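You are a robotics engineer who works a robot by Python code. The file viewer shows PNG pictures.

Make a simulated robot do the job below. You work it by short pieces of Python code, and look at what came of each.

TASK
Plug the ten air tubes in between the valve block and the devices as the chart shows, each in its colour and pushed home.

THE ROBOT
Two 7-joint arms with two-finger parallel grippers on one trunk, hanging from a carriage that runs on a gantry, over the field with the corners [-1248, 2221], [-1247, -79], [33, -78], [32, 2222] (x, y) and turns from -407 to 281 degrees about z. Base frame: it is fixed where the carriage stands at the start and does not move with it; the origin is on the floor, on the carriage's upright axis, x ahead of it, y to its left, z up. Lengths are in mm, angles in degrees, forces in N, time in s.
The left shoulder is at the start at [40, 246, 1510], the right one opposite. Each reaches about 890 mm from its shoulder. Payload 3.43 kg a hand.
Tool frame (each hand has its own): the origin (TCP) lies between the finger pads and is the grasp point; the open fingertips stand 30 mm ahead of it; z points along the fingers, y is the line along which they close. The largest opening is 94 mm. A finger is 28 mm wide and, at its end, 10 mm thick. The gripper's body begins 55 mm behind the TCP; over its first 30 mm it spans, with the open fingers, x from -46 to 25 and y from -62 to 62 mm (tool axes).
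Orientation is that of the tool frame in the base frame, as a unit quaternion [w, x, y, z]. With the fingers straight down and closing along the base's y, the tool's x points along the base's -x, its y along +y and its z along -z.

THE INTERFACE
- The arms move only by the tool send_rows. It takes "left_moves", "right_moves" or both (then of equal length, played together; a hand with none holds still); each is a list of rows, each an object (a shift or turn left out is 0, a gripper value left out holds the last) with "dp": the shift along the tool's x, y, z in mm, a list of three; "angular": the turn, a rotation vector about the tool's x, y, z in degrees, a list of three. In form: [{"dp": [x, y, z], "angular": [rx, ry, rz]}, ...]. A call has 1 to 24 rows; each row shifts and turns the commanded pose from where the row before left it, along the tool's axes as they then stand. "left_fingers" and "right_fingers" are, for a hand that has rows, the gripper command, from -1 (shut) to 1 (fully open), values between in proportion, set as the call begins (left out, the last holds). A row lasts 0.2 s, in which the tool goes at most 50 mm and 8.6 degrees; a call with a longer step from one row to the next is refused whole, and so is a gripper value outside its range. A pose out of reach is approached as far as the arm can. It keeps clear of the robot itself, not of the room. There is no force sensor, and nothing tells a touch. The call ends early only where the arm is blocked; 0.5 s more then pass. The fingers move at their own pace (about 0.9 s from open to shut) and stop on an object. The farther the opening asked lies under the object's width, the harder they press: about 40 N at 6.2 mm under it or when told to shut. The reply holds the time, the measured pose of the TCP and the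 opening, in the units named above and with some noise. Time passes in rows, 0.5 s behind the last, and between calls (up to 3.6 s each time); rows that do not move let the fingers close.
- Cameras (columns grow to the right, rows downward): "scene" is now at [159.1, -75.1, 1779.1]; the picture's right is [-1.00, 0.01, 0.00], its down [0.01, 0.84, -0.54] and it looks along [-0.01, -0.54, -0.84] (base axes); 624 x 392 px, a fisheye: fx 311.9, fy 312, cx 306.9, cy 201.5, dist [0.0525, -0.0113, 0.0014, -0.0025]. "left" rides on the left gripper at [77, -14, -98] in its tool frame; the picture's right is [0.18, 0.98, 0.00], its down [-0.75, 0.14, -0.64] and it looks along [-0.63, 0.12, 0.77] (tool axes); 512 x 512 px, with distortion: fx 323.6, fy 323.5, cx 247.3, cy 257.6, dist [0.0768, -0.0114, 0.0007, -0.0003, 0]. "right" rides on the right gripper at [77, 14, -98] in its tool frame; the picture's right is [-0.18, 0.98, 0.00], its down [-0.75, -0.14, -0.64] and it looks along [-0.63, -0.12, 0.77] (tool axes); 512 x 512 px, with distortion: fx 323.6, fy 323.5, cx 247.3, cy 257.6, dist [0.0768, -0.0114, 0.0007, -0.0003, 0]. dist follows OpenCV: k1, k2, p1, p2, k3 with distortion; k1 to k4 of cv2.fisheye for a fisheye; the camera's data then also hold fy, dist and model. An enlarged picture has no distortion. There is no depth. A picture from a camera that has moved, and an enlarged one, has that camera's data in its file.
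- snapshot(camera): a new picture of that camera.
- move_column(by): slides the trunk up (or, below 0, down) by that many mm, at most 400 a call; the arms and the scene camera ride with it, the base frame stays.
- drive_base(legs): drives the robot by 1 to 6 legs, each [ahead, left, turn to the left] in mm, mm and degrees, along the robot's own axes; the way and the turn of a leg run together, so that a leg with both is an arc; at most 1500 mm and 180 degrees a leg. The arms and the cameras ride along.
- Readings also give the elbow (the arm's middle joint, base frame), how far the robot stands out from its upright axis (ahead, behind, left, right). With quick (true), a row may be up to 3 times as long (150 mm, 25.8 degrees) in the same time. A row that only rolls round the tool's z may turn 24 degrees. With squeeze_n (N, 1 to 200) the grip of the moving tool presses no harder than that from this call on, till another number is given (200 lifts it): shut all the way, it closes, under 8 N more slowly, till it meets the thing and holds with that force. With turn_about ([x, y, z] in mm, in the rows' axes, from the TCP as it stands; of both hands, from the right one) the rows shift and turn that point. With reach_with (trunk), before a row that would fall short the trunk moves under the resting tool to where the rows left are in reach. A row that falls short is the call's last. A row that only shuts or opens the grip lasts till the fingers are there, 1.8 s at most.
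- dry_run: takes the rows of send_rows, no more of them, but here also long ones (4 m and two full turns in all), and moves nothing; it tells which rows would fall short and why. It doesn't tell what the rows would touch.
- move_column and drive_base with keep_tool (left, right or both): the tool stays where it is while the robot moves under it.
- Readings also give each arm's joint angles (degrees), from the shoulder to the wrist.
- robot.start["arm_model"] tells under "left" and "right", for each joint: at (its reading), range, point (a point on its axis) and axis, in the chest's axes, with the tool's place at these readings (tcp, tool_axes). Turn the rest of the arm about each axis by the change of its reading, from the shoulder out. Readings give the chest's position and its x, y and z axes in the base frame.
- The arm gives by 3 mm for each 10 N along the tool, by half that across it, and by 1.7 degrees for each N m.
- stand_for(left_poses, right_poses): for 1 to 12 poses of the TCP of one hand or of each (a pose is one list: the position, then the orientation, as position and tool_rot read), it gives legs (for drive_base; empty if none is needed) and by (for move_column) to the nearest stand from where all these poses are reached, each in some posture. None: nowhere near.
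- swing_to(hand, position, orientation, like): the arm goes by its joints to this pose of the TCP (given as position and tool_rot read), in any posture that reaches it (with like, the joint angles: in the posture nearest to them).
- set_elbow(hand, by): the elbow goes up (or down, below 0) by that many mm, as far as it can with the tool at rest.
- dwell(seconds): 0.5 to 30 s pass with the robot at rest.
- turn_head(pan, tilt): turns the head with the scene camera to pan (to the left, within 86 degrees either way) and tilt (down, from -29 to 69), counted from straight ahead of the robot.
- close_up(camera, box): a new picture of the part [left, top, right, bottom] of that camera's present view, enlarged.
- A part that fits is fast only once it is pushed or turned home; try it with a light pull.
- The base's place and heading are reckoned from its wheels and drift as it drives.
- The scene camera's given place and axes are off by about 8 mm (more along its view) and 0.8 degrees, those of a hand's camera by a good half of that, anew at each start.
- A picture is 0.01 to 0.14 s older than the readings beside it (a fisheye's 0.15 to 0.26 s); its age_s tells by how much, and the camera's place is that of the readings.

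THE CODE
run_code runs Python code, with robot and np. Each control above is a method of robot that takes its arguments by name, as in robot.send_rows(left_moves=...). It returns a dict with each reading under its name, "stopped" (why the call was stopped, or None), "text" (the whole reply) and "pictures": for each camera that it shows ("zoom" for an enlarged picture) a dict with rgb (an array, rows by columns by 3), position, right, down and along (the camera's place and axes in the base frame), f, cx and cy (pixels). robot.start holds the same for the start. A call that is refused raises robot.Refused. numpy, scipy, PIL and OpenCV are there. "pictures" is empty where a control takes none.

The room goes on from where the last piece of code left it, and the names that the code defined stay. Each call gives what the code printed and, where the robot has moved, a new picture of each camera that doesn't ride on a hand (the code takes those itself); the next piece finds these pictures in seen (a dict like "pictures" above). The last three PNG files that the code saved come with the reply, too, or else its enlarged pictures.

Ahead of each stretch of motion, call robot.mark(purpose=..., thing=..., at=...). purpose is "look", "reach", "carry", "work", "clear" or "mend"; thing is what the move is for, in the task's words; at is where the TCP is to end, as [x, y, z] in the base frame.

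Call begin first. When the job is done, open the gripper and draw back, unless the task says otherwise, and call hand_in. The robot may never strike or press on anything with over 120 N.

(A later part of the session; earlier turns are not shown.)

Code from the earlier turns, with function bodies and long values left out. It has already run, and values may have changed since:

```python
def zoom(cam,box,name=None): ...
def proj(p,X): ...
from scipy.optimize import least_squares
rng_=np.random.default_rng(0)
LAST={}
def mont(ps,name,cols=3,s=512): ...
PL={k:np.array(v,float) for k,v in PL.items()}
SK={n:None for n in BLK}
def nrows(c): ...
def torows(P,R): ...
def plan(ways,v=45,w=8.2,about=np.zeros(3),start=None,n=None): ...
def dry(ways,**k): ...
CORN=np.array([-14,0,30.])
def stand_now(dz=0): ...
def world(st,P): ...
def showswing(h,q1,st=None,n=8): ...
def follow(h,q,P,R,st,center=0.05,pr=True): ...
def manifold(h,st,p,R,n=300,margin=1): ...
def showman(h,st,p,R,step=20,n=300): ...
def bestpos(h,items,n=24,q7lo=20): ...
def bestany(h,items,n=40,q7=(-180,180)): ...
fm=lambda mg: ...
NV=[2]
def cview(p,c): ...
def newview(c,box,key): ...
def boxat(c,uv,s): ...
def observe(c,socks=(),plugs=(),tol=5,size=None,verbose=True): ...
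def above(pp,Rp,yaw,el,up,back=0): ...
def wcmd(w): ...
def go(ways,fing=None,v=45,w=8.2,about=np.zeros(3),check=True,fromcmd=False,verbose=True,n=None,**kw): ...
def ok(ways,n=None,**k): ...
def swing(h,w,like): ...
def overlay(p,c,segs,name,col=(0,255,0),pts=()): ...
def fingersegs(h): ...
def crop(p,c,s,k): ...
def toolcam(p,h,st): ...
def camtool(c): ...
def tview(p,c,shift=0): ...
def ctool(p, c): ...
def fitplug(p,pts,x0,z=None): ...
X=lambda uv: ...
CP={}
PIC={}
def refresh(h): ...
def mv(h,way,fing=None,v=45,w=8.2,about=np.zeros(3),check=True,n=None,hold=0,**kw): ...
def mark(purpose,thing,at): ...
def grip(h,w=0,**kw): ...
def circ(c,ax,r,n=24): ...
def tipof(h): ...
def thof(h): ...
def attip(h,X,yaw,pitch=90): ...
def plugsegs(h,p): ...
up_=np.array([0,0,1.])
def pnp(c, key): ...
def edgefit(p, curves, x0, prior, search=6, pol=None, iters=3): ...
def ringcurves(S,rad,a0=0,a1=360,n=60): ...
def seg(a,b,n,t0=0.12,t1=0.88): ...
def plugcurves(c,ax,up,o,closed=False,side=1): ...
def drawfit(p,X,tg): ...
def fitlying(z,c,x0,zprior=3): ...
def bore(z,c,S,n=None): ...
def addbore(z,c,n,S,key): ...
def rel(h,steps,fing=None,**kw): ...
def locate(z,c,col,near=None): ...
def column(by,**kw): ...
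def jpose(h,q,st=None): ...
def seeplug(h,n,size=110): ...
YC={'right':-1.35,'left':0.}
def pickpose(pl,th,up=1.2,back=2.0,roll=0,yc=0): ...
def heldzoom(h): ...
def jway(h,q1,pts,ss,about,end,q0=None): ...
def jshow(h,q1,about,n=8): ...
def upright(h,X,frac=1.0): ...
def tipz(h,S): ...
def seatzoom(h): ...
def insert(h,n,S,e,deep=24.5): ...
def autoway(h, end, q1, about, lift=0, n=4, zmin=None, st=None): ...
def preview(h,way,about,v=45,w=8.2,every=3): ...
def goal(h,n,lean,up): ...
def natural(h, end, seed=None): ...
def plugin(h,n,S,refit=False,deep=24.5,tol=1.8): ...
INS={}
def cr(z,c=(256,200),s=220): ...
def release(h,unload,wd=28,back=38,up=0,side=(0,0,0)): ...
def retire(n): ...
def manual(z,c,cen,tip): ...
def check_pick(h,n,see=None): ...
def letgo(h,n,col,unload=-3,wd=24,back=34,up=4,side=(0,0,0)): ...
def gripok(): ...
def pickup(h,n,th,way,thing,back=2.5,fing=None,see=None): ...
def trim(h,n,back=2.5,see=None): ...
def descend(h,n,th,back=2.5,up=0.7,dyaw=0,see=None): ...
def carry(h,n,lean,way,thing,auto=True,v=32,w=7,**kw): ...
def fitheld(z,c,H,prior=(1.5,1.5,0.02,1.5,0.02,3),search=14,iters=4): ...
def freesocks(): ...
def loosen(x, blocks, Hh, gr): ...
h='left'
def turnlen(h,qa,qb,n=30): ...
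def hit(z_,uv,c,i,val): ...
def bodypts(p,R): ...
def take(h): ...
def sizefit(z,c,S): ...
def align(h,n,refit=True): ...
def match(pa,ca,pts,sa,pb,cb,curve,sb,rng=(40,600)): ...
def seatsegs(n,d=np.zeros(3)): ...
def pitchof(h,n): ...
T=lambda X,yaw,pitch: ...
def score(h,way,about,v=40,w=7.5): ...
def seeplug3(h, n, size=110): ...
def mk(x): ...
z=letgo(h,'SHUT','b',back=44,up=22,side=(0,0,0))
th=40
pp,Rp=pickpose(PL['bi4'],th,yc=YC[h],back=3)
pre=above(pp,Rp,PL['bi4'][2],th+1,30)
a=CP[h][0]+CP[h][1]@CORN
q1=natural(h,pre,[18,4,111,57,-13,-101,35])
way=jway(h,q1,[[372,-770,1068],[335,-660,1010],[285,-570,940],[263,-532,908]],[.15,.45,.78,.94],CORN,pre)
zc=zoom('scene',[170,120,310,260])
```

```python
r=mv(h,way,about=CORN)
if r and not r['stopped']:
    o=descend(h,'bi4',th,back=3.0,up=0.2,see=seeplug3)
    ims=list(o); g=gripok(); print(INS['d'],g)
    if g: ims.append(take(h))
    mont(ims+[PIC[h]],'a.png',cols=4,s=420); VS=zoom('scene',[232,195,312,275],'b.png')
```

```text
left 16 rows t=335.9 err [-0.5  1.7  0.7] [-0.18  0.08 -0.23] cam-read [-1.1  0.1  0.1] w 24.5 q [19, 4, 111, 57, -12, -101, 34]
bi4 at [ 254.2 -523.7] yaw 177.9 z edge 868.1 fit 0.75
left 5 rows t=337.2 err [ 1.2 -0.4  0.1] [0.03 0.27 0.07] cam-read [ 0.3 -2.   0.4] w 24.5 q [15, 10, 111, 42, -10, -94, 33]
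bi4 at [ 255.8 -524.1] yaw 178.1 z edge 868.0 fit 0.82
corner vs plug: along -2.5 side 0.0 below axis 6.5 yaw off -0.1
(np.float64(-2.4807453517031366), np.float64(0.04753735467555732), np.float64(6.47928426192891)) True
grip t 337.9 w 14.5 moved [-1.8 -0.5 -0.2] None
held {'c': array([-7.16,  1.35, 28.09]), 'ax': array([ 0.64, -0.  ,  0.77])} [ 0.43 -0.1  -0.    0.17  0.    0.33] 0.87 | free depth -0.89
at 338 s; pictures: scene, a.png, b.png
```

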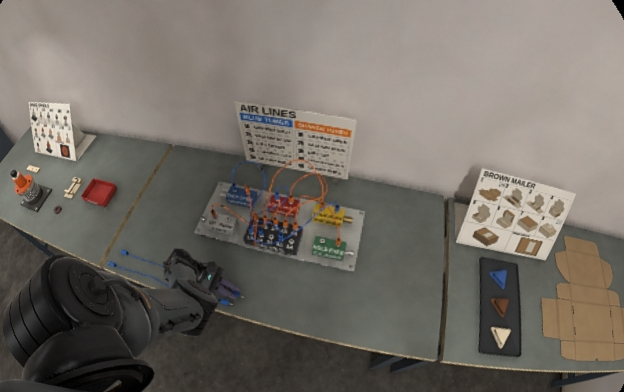

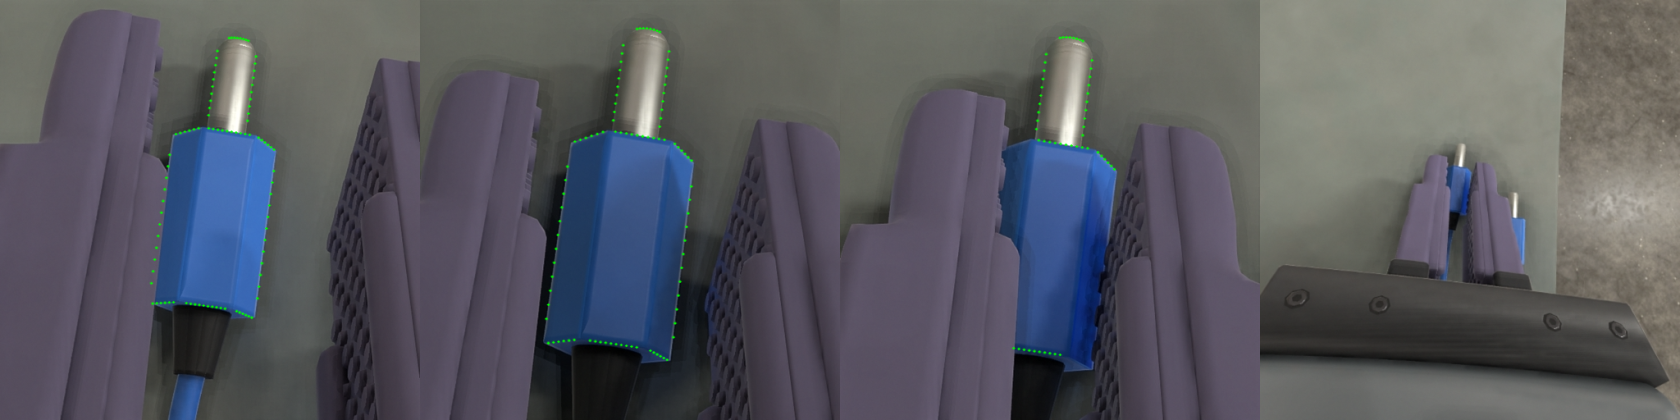

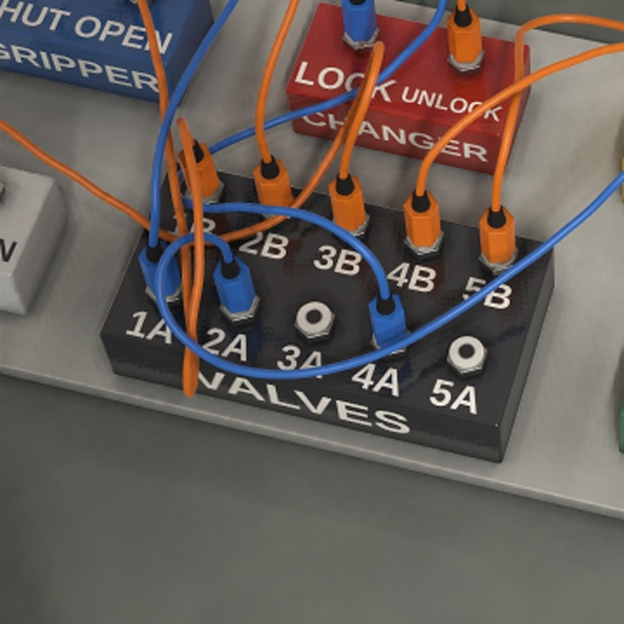

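```python
lean=92; end=goal(h,'3A',lean,20); refresh(h); p,R=CP[h]; tip0=p+R@tipof(h)
q1=natural(h,end,[-8,8,35,72,0,-28,15]); print(turnlen(h,np.array(LAST[h+'_joint angles']),q1))
way=jway(h,q1,[tip0+[-2,-2,34],[205,-590,945],[194,-685,964],[194,-722,955]],[0.08,0.5,0.92,0.99],tipof(h),end)
preview(h,way,tipof(h),v=32,w=7.5,every=3)
sc=score(h,way,tipof(h),32,7.5); print(sc)
if sc[1]>6: good=carry(h,'3A',lean,way,'blue tube 3A - LIFT DOWN, plug to port 3A',auto=False,w=7.5)
```

```text
posture [-11.   7.  22.  83.   5. -37.  19.] margin 30.0
(126, 117)
   0 pt [ 225. -524.  867.] cam [ 298. -542. 1028.] wrist [ 416. -533. 1013.] q [ 16.   9. 110.  43. -10. -94.  33.]
   3 pt [ 221. -530.  912.] cam [ 244. -542. 1088.] wrist [ 361. -550. 1106.] q [ 18.  -8.  96.  77. -12. -97.  37.]
   6 pt [ 213. -554.  932.] cam [ 183. -543. 1107.] wrist [ 286. -569. 1160.] q [  7. -15.  72.  91. -13. -89.  45.]
   9 pt [ 206. -587.  944.] cam [ 132. -543. 1100.] wrist [ 208. -579. 1184.] q [-10.  -5.  38.  96.  -7. -81.  60.]
   12 pt [ 199. -619.  955.] cam [ 125. -525. 1087.] wrist [ 176. -562. 1188.] q [-19.   8.  19.  99.  -3. -71.  62.]
   15 pt [ 195. -662.  963.] cam [ 140. -525. 1064.] wrist [ 166. -553. 1176.] q [-23.  24.   3.  98.   7. -59.  59.]
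   18 pt [ 194. -731.  947.] cam [ 172. -572. 1023.] wrist [ 186. -587. 1140.] q [-18.  31.  -3.  86.   7. -42.  54.]
   19 pt [ 194. -738.  939.] cam [ 173. -578. 1014.] wrist [ 188. -593. 1131.] q [-16.  31.  -4.  83.   7. -40.  54.]
19 rows (True, 'every row is in reach')
(np.float64(439.6740418615803), np.float64(8.124389907768446), np.float64(13.468034960340468), 19)
left 19 rows t=342.5 err [ 1.3 -0.2  1.9] [-0.01  0.47  0.39] cam-read [-1.1 -0.3  0.7] w 14.5 q [-16, 33, -6, 83, 6, -40, 57]
held change [-0.21  0.01 -0.    0.3   0.   -0.24] 0.8
Lv46 [('5A', [-2.1, -1.9])]
bore fit 0.93
size cue [(np.float64(1.66), 0.93), (np.float64(2.0), 0.7)] -> 1.5
shift [-1.52 -0.43  0.85] [0.03 0.1  0.06] res 0.01 | tip-socket [ 2.51  0.21 21.29] axis [-0.02 -0.   -1.  ]
paused
at 343 s; pictures: scene, c.png
```

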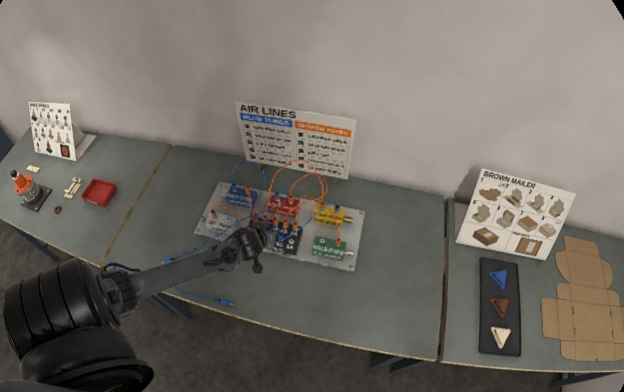

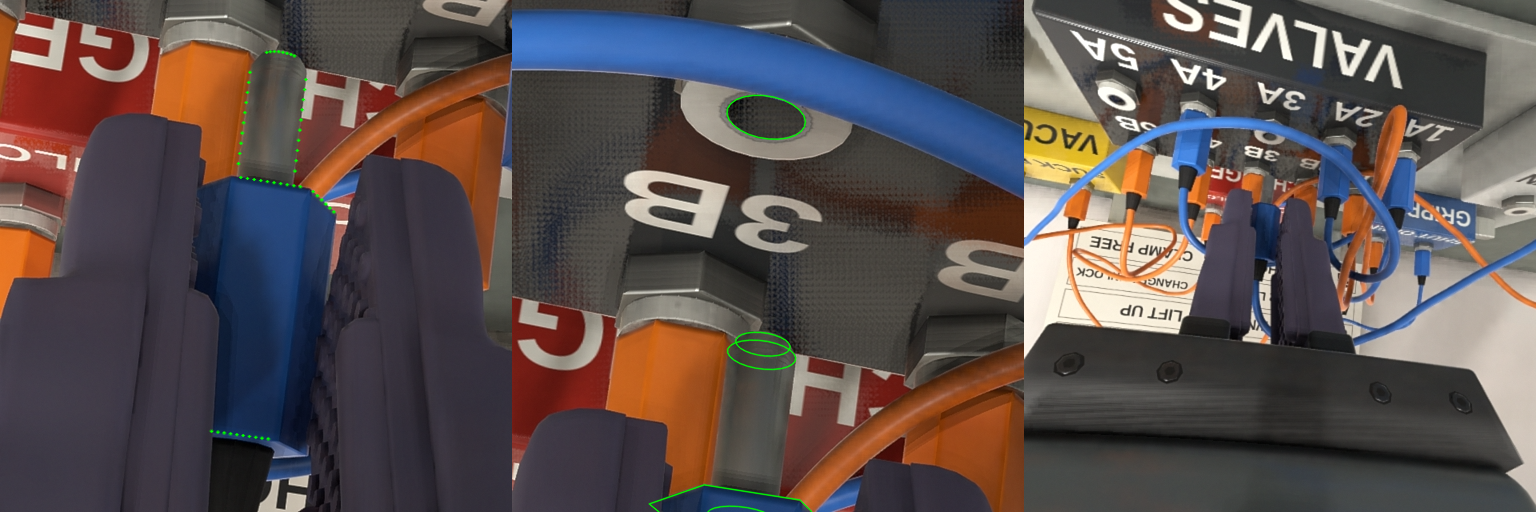

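```python
S=INS['S']
r=mv(h,[upright(h,S+[0,0,3.5],0.7)],v=7,w=3,about=tipof(h))
f,vs=observe('L',['5A','3A'],(),size=85,tol=5); key=f'Lv{NV[0]}'
p,R=CP[h]; q=cview(PIC[h],'L'); tip=p+R@tipof(h); d=pnp('L',key)[0]; S2=SK['3A']+d; print(d,tip-S2)
z2=zoom(h,boxat('L',proj(q,tip)[0],90)); mont([overlay(z2,'L',plugsegs(h,z2)+[circ(tip-[0,0,3.5],up_,3.54),circ(tip-[0,0,3.5],up_,7.8)],None),z2,PIC[h]],'a.png')
```

```text
left 4 rows t=343.7 err [ 0.5  0.4 -2. ] [ 0.15 -0.32 -0.46] cam-read [-0.6 -0.4 -0.6] w 14.5 q [-14, 32, -9, 79, 8, -38, 57]
Lv47 []
[0. 0. 0.] [-0.94  0.03  2.27]
at 344 s; pictures: scene, a.png
```

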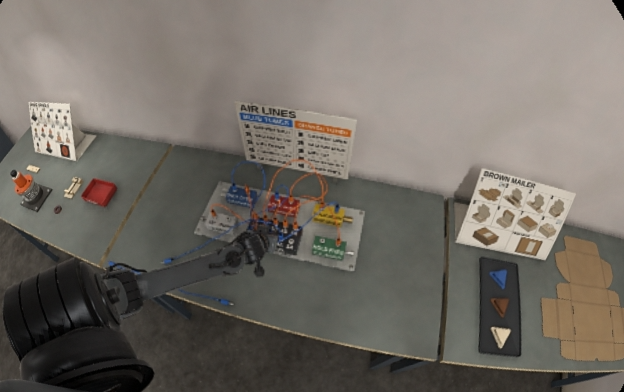

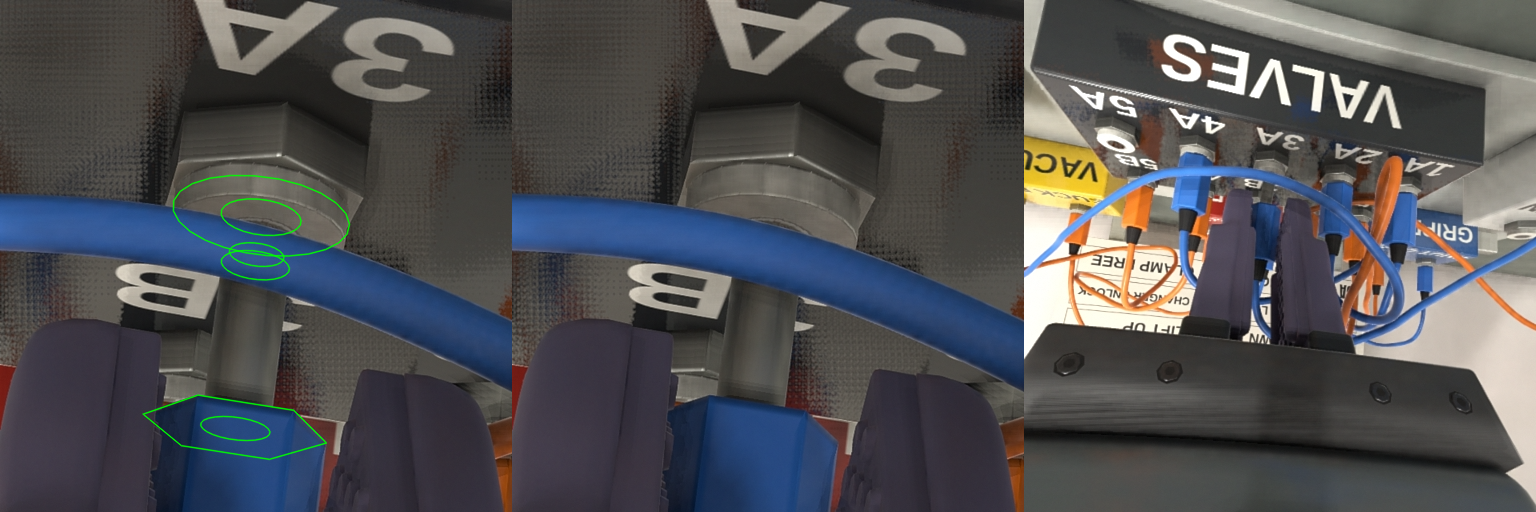

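```python
z5=zoom(h,boxat('L',proj(q,SK['5A'])[0],85)); S5,fr=max((bore(z5,'L',SK['5A']+[dx,0,dz]) for dz in (0,-1,1) for dx in (0,-1.5)),key=lambda t:round(t[1],1)); uv5=proj(cview(z5,'L'),S5)[0]; print('5A',S5-SK['5A'],fr)
q2=cview(z2,'L'); u=(q2['position']-SK['3A']); a0=np.degrees(np.arctan2(u[1],u[0]))
S0=tip-[0,0,1.3]
x,tg,fr=edgefit(q2,lambda y:ringcurves(S0+[y[0],0,y[1]],7.8,a0-35,a0+75,40),np.zeros(2),np.array([1.5,1.5]),search=6,iters=4); S3=S0+[x[0],0,x[1]]; uv3=proj(q2,S3)[0]; print(x,fr)
f_=lambda d:np.r_[(proj(q2,SK['3A']+d)[0]-uv3)/2,(proj(cview(z5,'L'),SK['5A']+d)[0]-uv5)/1,d/2]
s=least_squares(f_,np.zeros(3)); S=SK['3A']+s.x; e=tip-S; print(s.x,s.fun.round(2),'tip-socket',e)
mont([overlay(z2,'L',[circ(S,up_,3.54),circ(S,up_,7.8)],None),overlay(z5,'L',[circ(SK['5A']+s.x,up_,3.54),circ(SK['5A']+s.x,up_,7.8)],None)],'a.png',cols=2)
```

```text
5A [-0.7  -1.88  0.  ] 0.9833333333333333
[ 0.01 -0.44] 0.75
[-0.69 -1.82 -0.03] [-0.09  1.59  0.06 -0.69 -0.34 -0.91 -0.01] tip-socket [-0.26  1.85  2.29]
at 344 s; pictures: a.png
```

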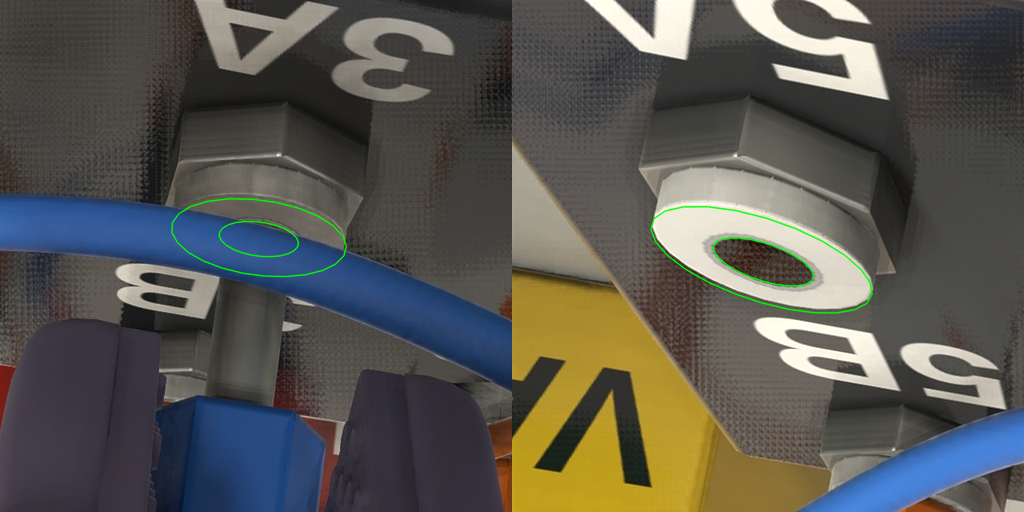

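```python
good,zs=insert(h,'3A',S,np.array([-0.2,1.6,2.3])); print(good); mont(zs+[PIC[h]],'a.png',cols=4,s=420)
```

```text
t=345.1 asked [ 0.2 -1.6 -9.8] cam [ 0.9 -2.2 -9.4] read [ 0.9 -0.9 -9.3] rot [-0.39  0.1   0.15] w 14.5 None
entered [ 0.58 -0.69 -6.95]
t=346.4 asked [  0.   0. -17.] cam [-1.5  1.2 -9.9] read [ -0.2  -1.3 -11. ] rot [-0.53  0.08  0.08] w 14.5 None
pushed [ -0.91   0.09 -16.63]
t=347.2 asked [ 0.  0. 12.] cam [-0.9 -0.   0.6] read [ 0.  -0.4  0.5] rot [ 0.79 -0.18 -0.21] w 14.5 None
pulled [ -1.73   0.68 -16.37]
True
at 347 s; pictures: scene, a.png
```

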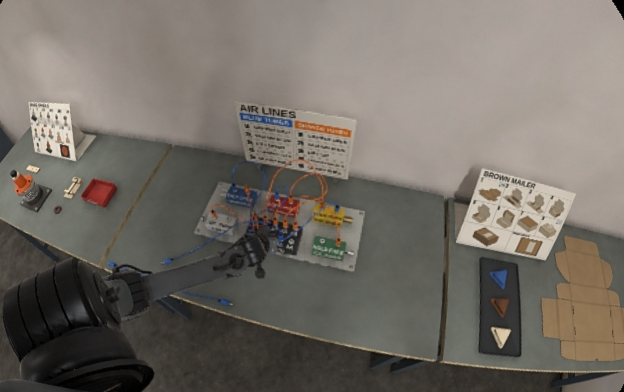

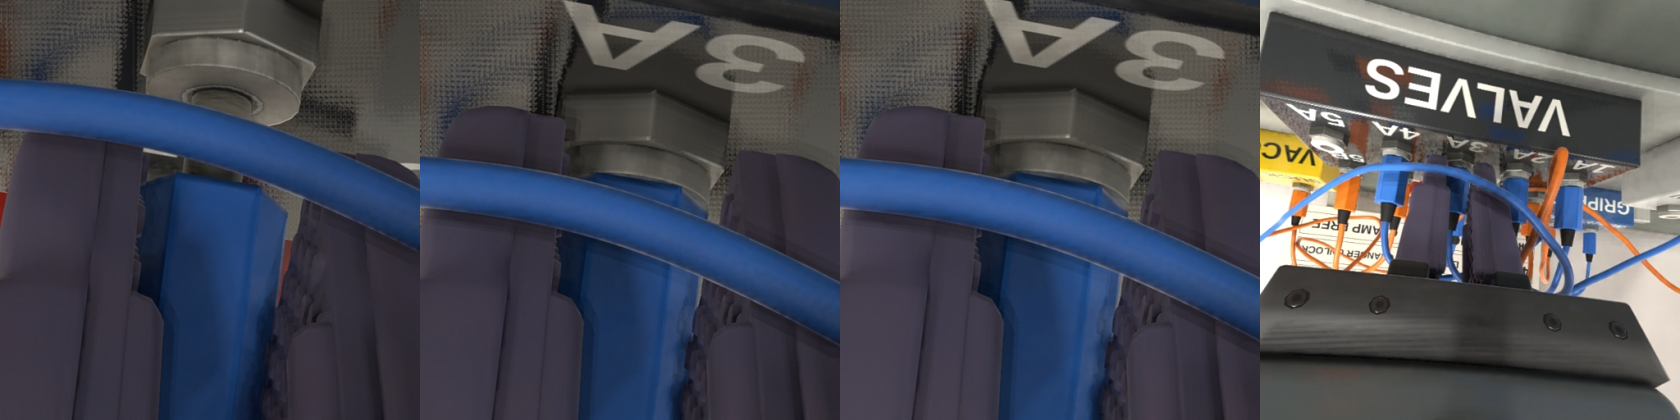

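```python
z=letgo(h,'3A','b',back=48,up=20,side=(0,0,0)); zc=zoom('scene',[110,150,320,360]); zd=zoom('scene',[135,230,200,295]); print(locate(zd,'S','b')); mont([z,PIC[h],zc,zd],'a.png',cols=2,s=600)
```

```text
released t 348.9 [ 2.1 30.2 56.8] w 24.2 None
[(array([ 541.32, -567.16,   37.97]), np.float64(0.6), array([171.,  42.]))]
at 349 s; pictures: scene, a.png
```

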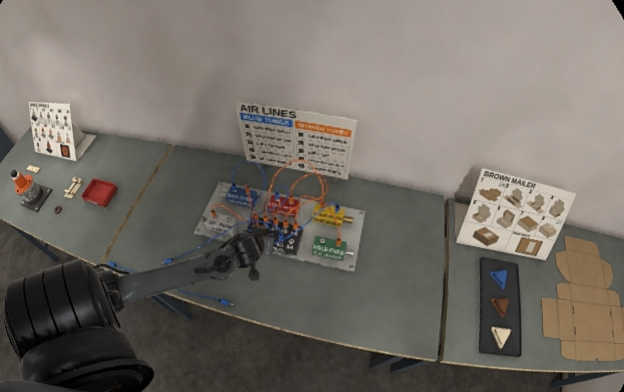

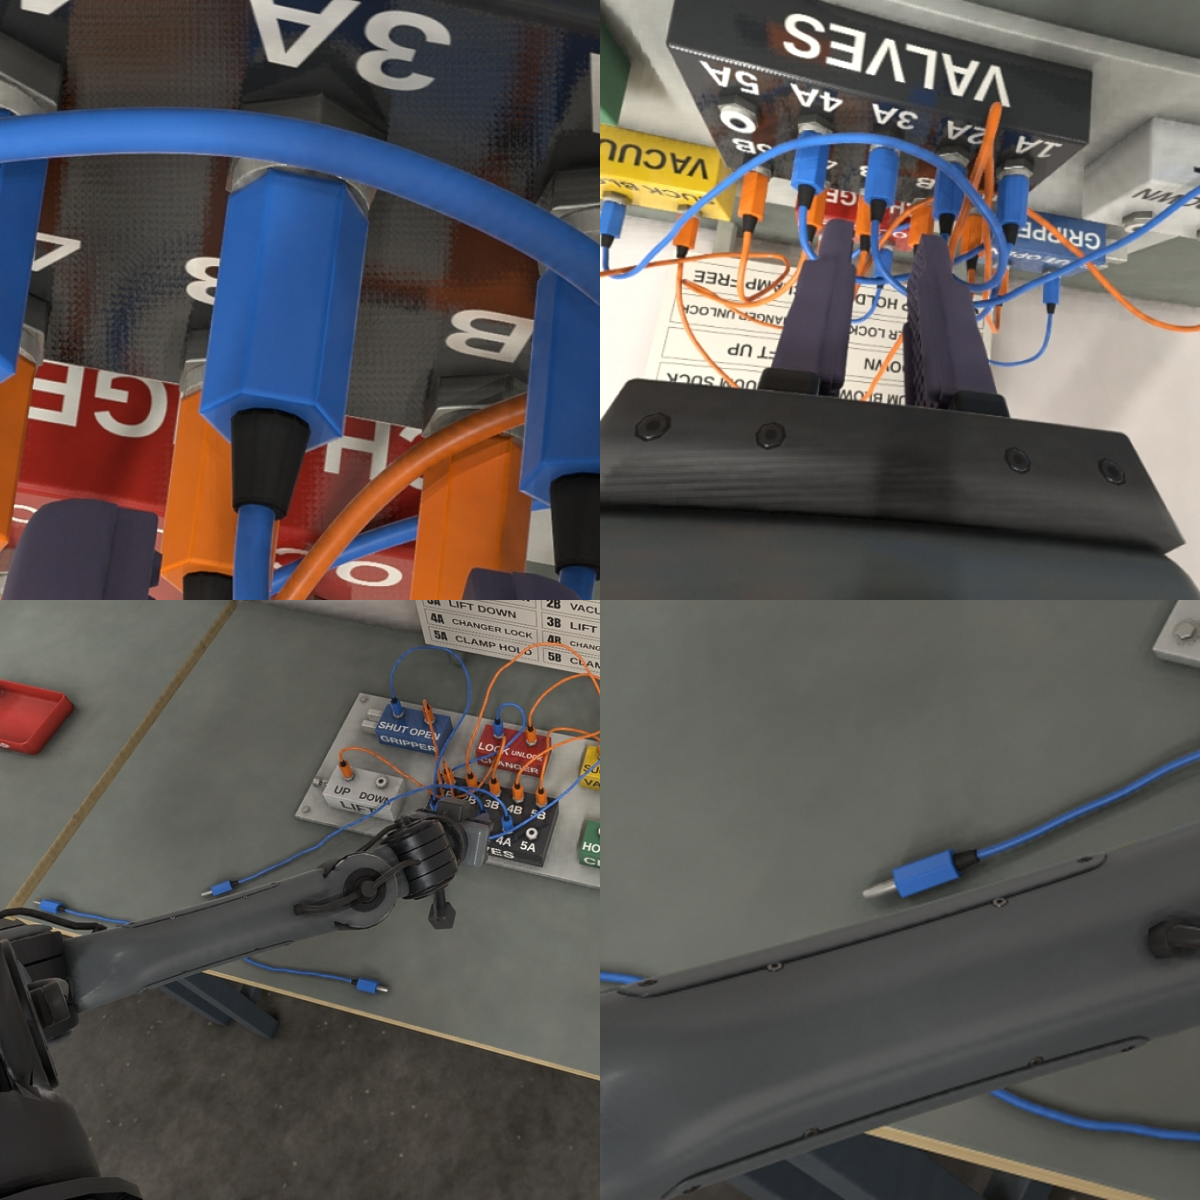

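```python
PL['bo4']=np.array([541.3,-567.2,38.]); th=40; pp,Rp=pickpose(PL['bo4'],th,yc=YC[h],back=3)
for dz in (-20,-40,-60): print(dz); showman(h,stand_now(dz),pp,Rp,step=60)
refresh(h); print(CP[h][0]+CP[h][1]@CORN,LAST[h+'_joint angles'])
```

```text
-20
   none
-40
   none
-60
    [ -1.  35.  16.  33.  -2. -83. -44.] m 31 elbow [ 340. -404. 1253.]
    [  1.  37.  14.  30. -19. -81. -28.] m 28 elbow [ 345. -416. 1263.]
[ 192.37 -715.6   990.88] [-21.7, 34.5, -6.2, 91.8, 9.5, -44.3, 57.5]
at 349 s; pictures: none, as the robot has not moved
```

```python
pre=above(pp,Rp,38,th+1,33+70)
q1=natural(h,pre,[-12,35,20,52,-10,-90,-36])
way=jway(h,q1,[[198,-665,1008],[300,-600,1005],[470,-572,980]],[.05,.35,.82],CORN,pre)
preview(h,way,CORN,every=2)
```

```text
posture [-11.  34.  27.  52. -15. -93. -35.] margin 22.0
   0 pt [ 192. -716.  991.] cam [ 172. -549. 1034.] wrist [ 186. -565. 1151.] q [-22.  34.  -6.  92.  10. -44.  57.]
   2 pt [ 201. -656. 1008.] cam [ 180. -492. 1058.] wrist [ 177. -515. 1175.] q [-28.  38. -11. 102.  19. -55.  51.]
   4 pt [ 246. -620. 1007.] cam [ 219. -464. 1076.] wrist [ 189. -503. 1185.] q [-32.  42. -10. 106.  15. -67.  47.]
   6 pt [ 302. -599. 1005.] cam [ 266. -454. 1092.] wrist [ 212. -507. 1184.] q [-36.  42.  -5. 106.   6. -76.  42.]
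   8 pt [ 354. -587. 1000.] cam [ 317. -466. 1118.] wrist [ 253. -537. 1189.] q [-35.  28.  16. 102. -14. -81.  26.]
   10 pt [ 407. -579.  992.] cam [ 365. -489. 1134.] wrist [ 292. -572. 1179.] q [-29.  24.  26.  93. -26. -88.  13.]
   12 pt [ 460. -573.  982.] cam [ 409. -520. 1139.] wrist [ 329. -606. 1156.] q [-23.  27.  28.  80. -32. -93.   4.]
   14 pt [ 511. -569.  971.] cam [ 466. -558. 1138.] wrist [ 383. -644. 1135.] q [-15.  32.  31.  62. -38. -93.  -8.]
   16 pt [ 538. -568.  965.] cam [ 498. -581. 1133.] wrist [ 414. -664. 1119.] q [ -8.  37.  27.  46. -39. -91. -14.]
16 rows (True, 'every row is in reach')
at 349 s; pictures: scene
```

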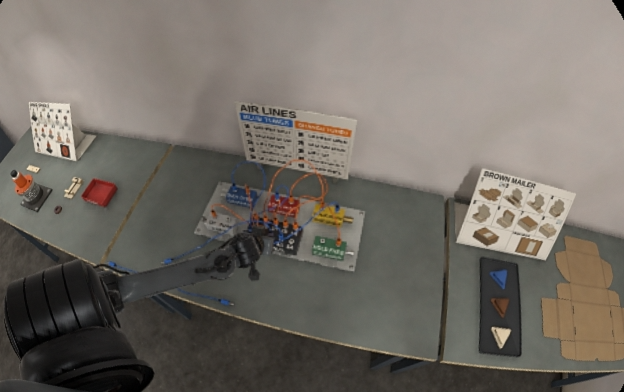

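```python
mark('reach','blue tube 3A - LIFT DOWN, free plug',pp)
r=mv(h,way,about=CORN)
if r and not r['stopped']:
    column(-70); pl_,cc,z,im=seeplug3(h,'bo4'); pitchof(h,'bo4'); mont([PIC[h],im],'a.png',cols=2)
```

```text
left 16 rows t=352.5 err [-2.8  3.9  1.7] [ 0.13 -0.05  0.19] cam-read [-0.8  0.3  1. ] w 24.2 q [-10, 36, 28, 49, -34, -92, -19]
column t 353.9 [29.5, -75.1, 1518.3] None
bo4 at [ 540.6 -568. ] yaw 37.3 z edge 866.1 fit 0.8
bo4 at [ 540.6 -568. ] yaw 37.3 z edge 866.4 fit 0.8
z,pitch [([867.3, -0.5], 0.8), ([866.9, 2.7], 0.75), ([866.7, 2.8], 0.74)]
at 354 s; pictures: scene, a.png
```

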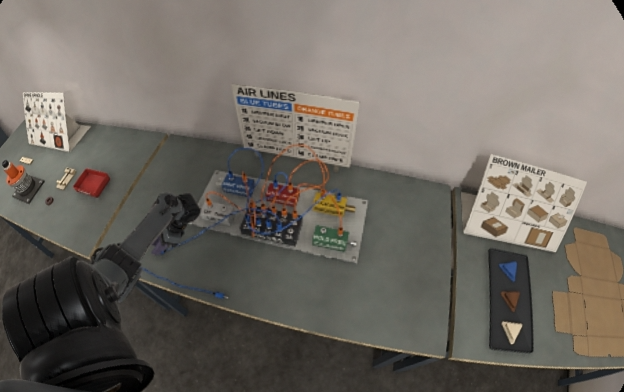

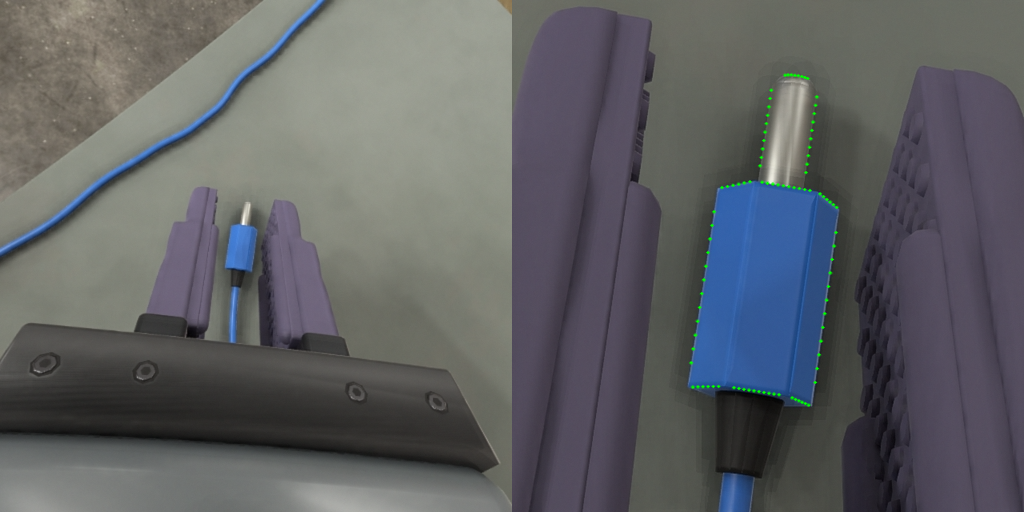

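```python
o=descend(h,'bo4',th,back=3.0,up=0.5,see=seeplug3)
ims=list(o); g=gripok(); print(INS['d'],g)
if g: ims.append(take(h))
mont(ims+[PIC[h]],'a.png',cols=4,s=420)
lean=90; end=goal(h,'DOWN',lean,18); refresh(h); p,R=CP[h]; tip0=p+R@tipof(h)
def mk(x): return [T(tip0+[-8,-4,32],x[3],x[0]),T([470,-605,x[6]],x[4],x[1]),T([385,-680,950],x[5],x[2]),T([367,-735,948],lean,90),end]
res=[]
for i in range(30):
    x=np.array([10,48,84,42,70,88,930])+rng_.normal(0,1,7)*[3,8,3,3,8,3,5]; w_=mk(x); res.append((score(h,w_,tipof(h),34,7.5),x,w_))
res.sort(key=lambda r:r[0][0]-25*min(r[0][1],13))
for r in res[:3]: print(np.round(r[0]),r[1].round())
way=res[0][2]; preview(h,way,tipof(h),v=34,w=7.5,every=2)
```

```text
bo4 at [ 540.5 -568.1] yaw 37.3 z edge 867.7 fit 0.78
left 6 rows t=355.5 err [ 2.5 -0.8  0.4] [-0.33 -0.25  0.18] cam-read [ 0.1  1.7 -0.2] w 24.2 q [0, 38, 14, 32, -26, -82, -22]
bo4 at [ 543.2 -568. ] yaw 37.3 z edge 867.6 fit 0.86
corner vs plug: along -3.8 side -0.7 below axis 5.9 yaw off 0.2
(np.float64(-3.785706758159816), np.float64(-0.6790108334923419), np.float64(5.945338401657864)) True
grip t 356.4 w 14.5 moved [-0.1 -0.  -0.1] None
held {'c': array([-7.16,  1.24, 28.89]), 'ax': array([ 0.64, -0.03,  0.77])} [-0.24 -0.21  0.    1.52 -0.   -0.08] 0.87 | free depth -2.27
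[353.  18.  13.  17.] [  6.  44.  80.  44.  72.  88. 929.]
[362.  17.  12.  19.] [  5.  44.  85.  37.  78.  90. 933.]
[364.  16.  13.  18.] [  7.  43.  86.  40.  72.  91. 928.]
   0 pt [ 566. -550.  867.] cam [ 497. -583. 1028.] wrist [ 412. -666. 1013.] q [ -1.  39.  15.  32. -26. -82. -21.]
   2 pt [ 555. -556.  902.] cam [ 508. -581. 1072.] wrist [ 435. -675. 1074.] q [ -7.  36.  37.  47. -40. -91. -15.]
   4 pt [ 532. -568.  915.] cam [ 506. -568. 1091.] wrist [ 449. -669. 1118.] q [ -8.  29.  54.  58. -45. -94. -11.]
   6 pt [ 501. -585.  922.] cam [ 493. -556. 1098.] wrist [ 455. -657. 1147.] q [ -4.  22.  67.  67. -47. -95. -11.]
   8 pt [ 470. -605.  929.] cam [ 475. -545. 1097.] wrist [ 458. -640. 1167.] q [  1.  16.  77.  74. -47. -95. -12.]
   10 pt [ 439. -625.  938.] cam [ 442. -529. 1089.] wrist [ 438. -606. 1179.] q [  5.   7.  83.  86. -47. -88. -11.]
   12 pt [ 407. -651.  947.] cam [ 404. -523. 1072.] wrist [ 410. -578. 1177.] q [  6.  -0.  86.  93. -46. -77.  -8.]
   14 pt [ 377. -695.  950.] cam [ 366. -543. 1042.] wrist [ 379. -571. 1157.] q [  4.  -5.  81.  95. -39. -60.  -6.]
   16 pt [ 367. -755.  942.] cam [ 352. -594. 1017.] wrist [ 366. -609. 1134.] q [  4.  -1.  73.  87. -29. -50.  -8.]
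   17 pt [ 367. -766.  937.] cam [ 352. -604. 1012.] wrist [ 366. -620. 1129.] q [  4.   1.  72.  84. -28. -48.  -8.]
17 rows (True, 'every row is in reach')
at 356 s; pictures: scene, a.png
```

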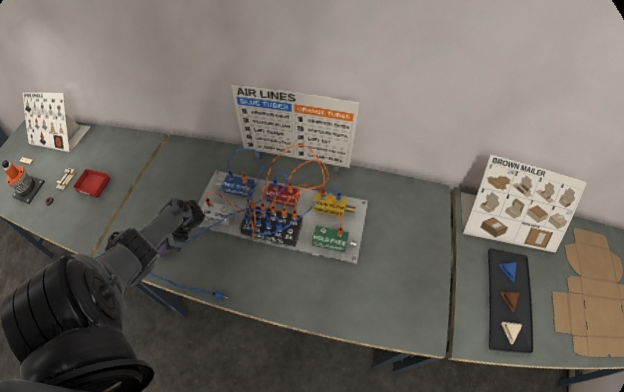

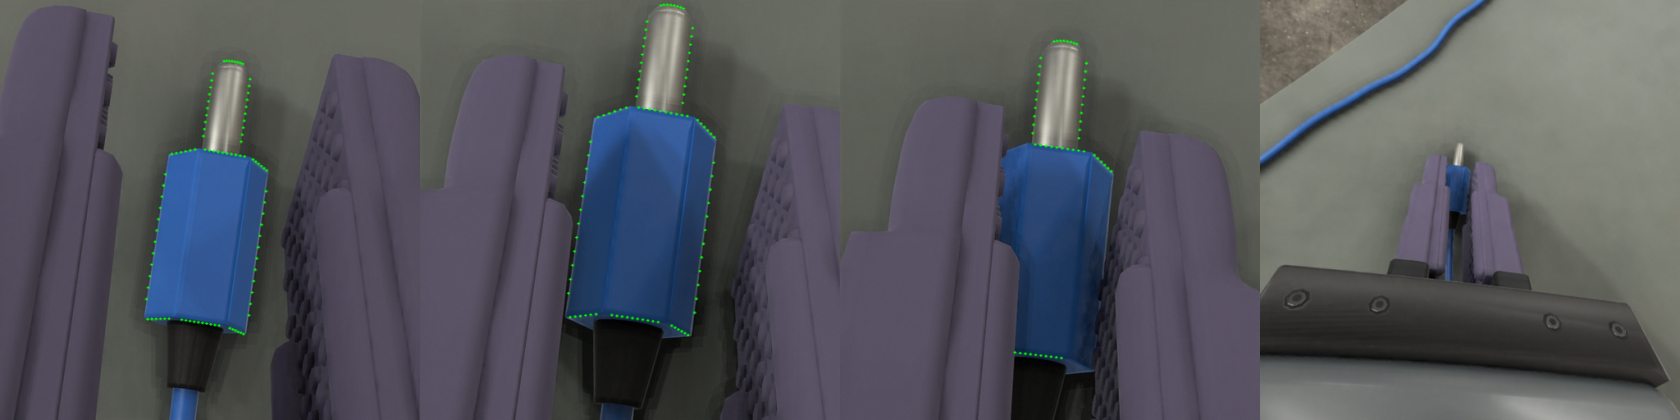

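```python
good=carry(h,'DOWN',lean,way,'blue tube 3A - LIFT DOWN, plug to port DOWN',auto=False,v=34,w=7.5); zc=zoom('scene',[160,120,340,300],'b.png')
```

```text
left 17 rows t=360.3 err [-0.4 -0.5  0.8] [ 0.32  0.26 -0.08] cam-read [-1.5 -1.9  0.1] w 14.4 q [7, 0, 75, 84, -28, -50, -12]
held change [-0.18 -0.17 -0.   -1.14  0.   -0.71] 0.72
Lv48 [('DOWN', [-0.5, -2.4])]
size cue [(np.float64(2.68), 1.0), (np.float64(3.32), 0.85)] -> 2.48
shift [-0.63 -0.62  1.02] [0.09 1.04 0.59] res 0.01 | tip-socket [ 0.2   2.55 18.99] axis [-0.01  0.01 -1.  ]
paused
at 360 s; pictures: scene, c.png, b.png
```

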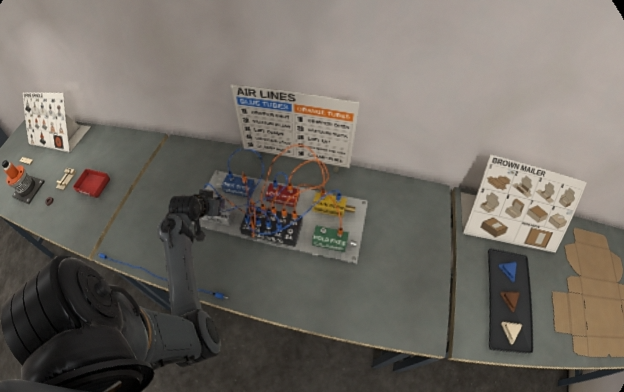

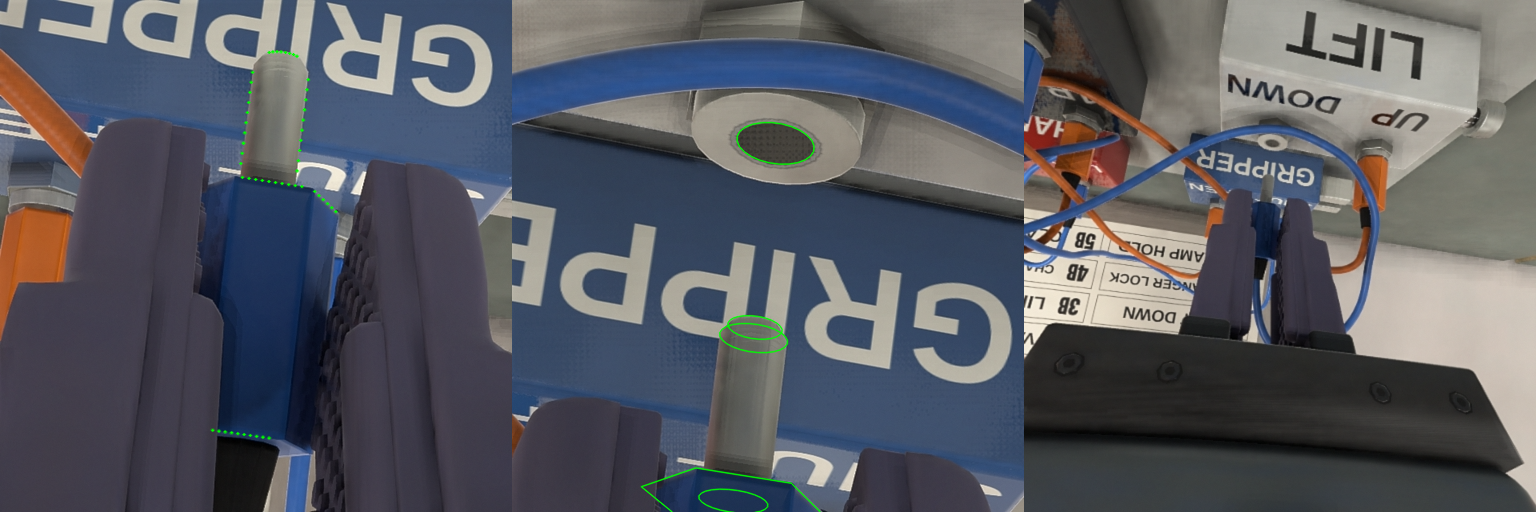

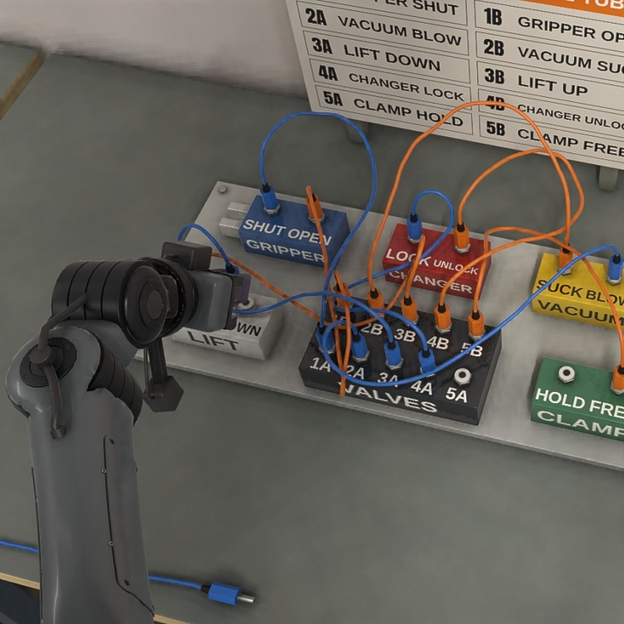

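```python
S=INS['S']
r=mv(h,[upright(h,S+[0,0,3.5],0.7)],v=7,w=3,about=tipof(h))
S,e,ims=align(h,'DOWN',refit=False); INS['S']=S; INS['e']=e; mont(ims,'a.png')
```

```text
left 4 rows t=361.5 err [-1.4  0.7 -0.2] [-0.12 -0.04 -0.31] cam-read [-2.2  0.5  0.3] w 14.4 q [7, 0, 75, 81, -25, -48, -15]
held change [ 0.05  0.21 -0.    0.4   0.    0.07] 0.7
Lv49 []
bore fit 1.0
size cue [(np.float64(0.96), 0.97), (np.float64(2.3), 0.62)] -> 1.53
shift [-1.16 -0.28  0.4 ] [0.1  1.09 0.5 ] res 0.01 | tip-socket [-0.9  -0.49  3.36] axis [-0. -0. -1.]
at 361 s; pictures: scene, a.png
```

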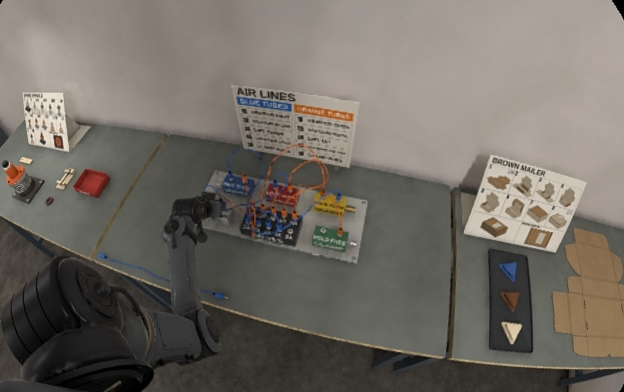

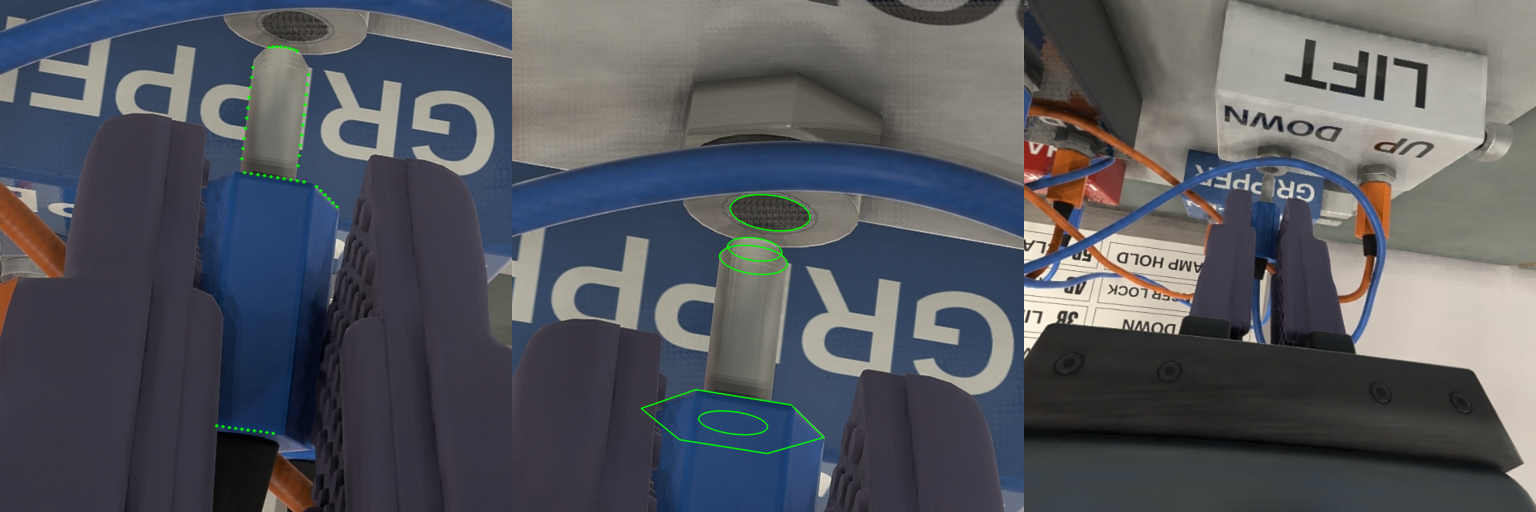

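```python
good,zs=insert(h,'DOWN',S,np.array([e[0],-0.25,e[2]])); print(good); mont(zs+[PIC[h]],'a.png',cols=4,s=420)
```

```text
t=362.7 asked [  0.9   0.2 -10.9] cam [  1.7   0.4 -10.6] read [  1.3   2.2 -11.7] rot [-0.06  0.1   0.03] w 14.4 None
entered [ 0.76 -0.16 -7.2 ]
t=364.0 asked [  0.   0. -17.] cam [-1.  -0.8 -9.3] read [-1.1  0.4 -8.2] rot [-0.63  0.03 -0.27] w 14.4 None
pushed [ -0.37  -1.51 -16.2 ]
t=364.9 asked [ 0.  0. 12.] cam [0.6 0.5 0.3] read [-0.3 -0.3  0.4] rot [ 0.72 -0.19  0.4 ] w 14.4 None
pulled [  0.59  -0.42 -16.2 ]
True
at 365 s; pictures: scene, a.png
```

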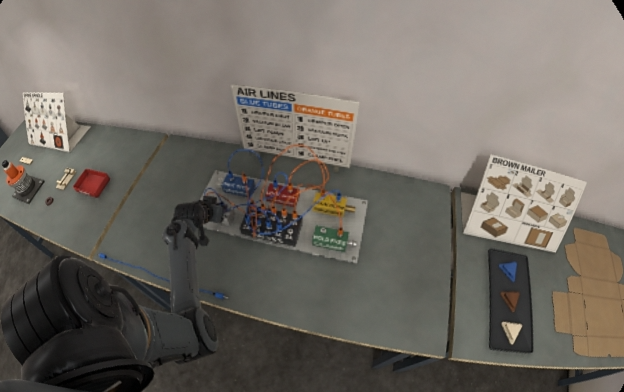

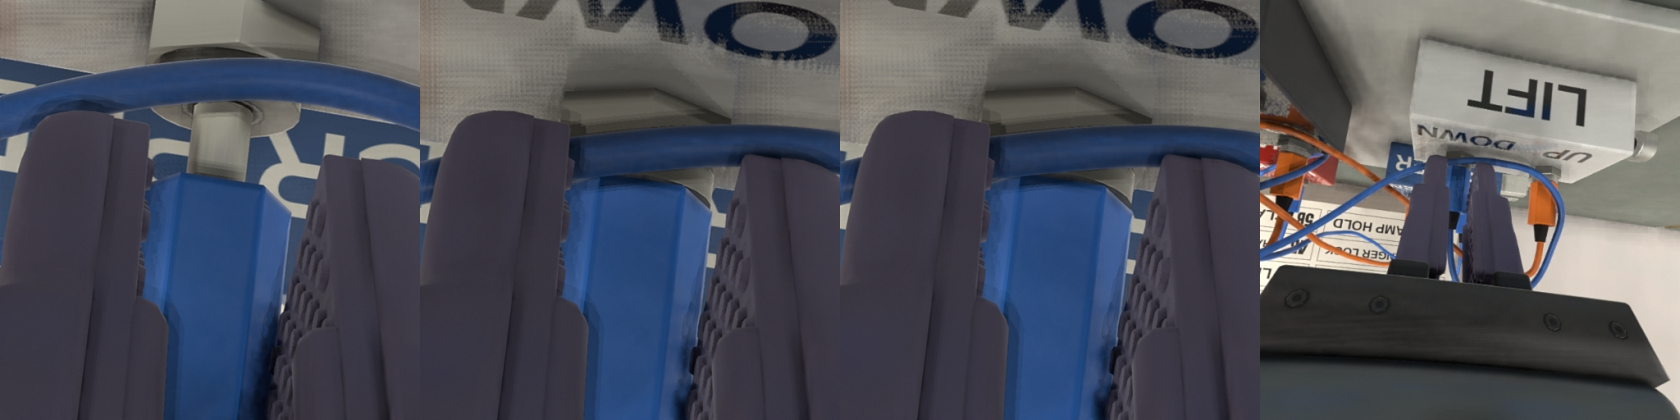

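```python
z=letgo(h,'DOWN','b',back=46,up=10,side=(0,0,0)); zc=zoom('scene',[160,150,300,290]); mont([z,PIC[h],zc],'a.png',s=600)
```

```text
released t 366.6 [-0.3 28.  43.2] w 24.5 None
at 367 s; pictures: scene, a.png
```

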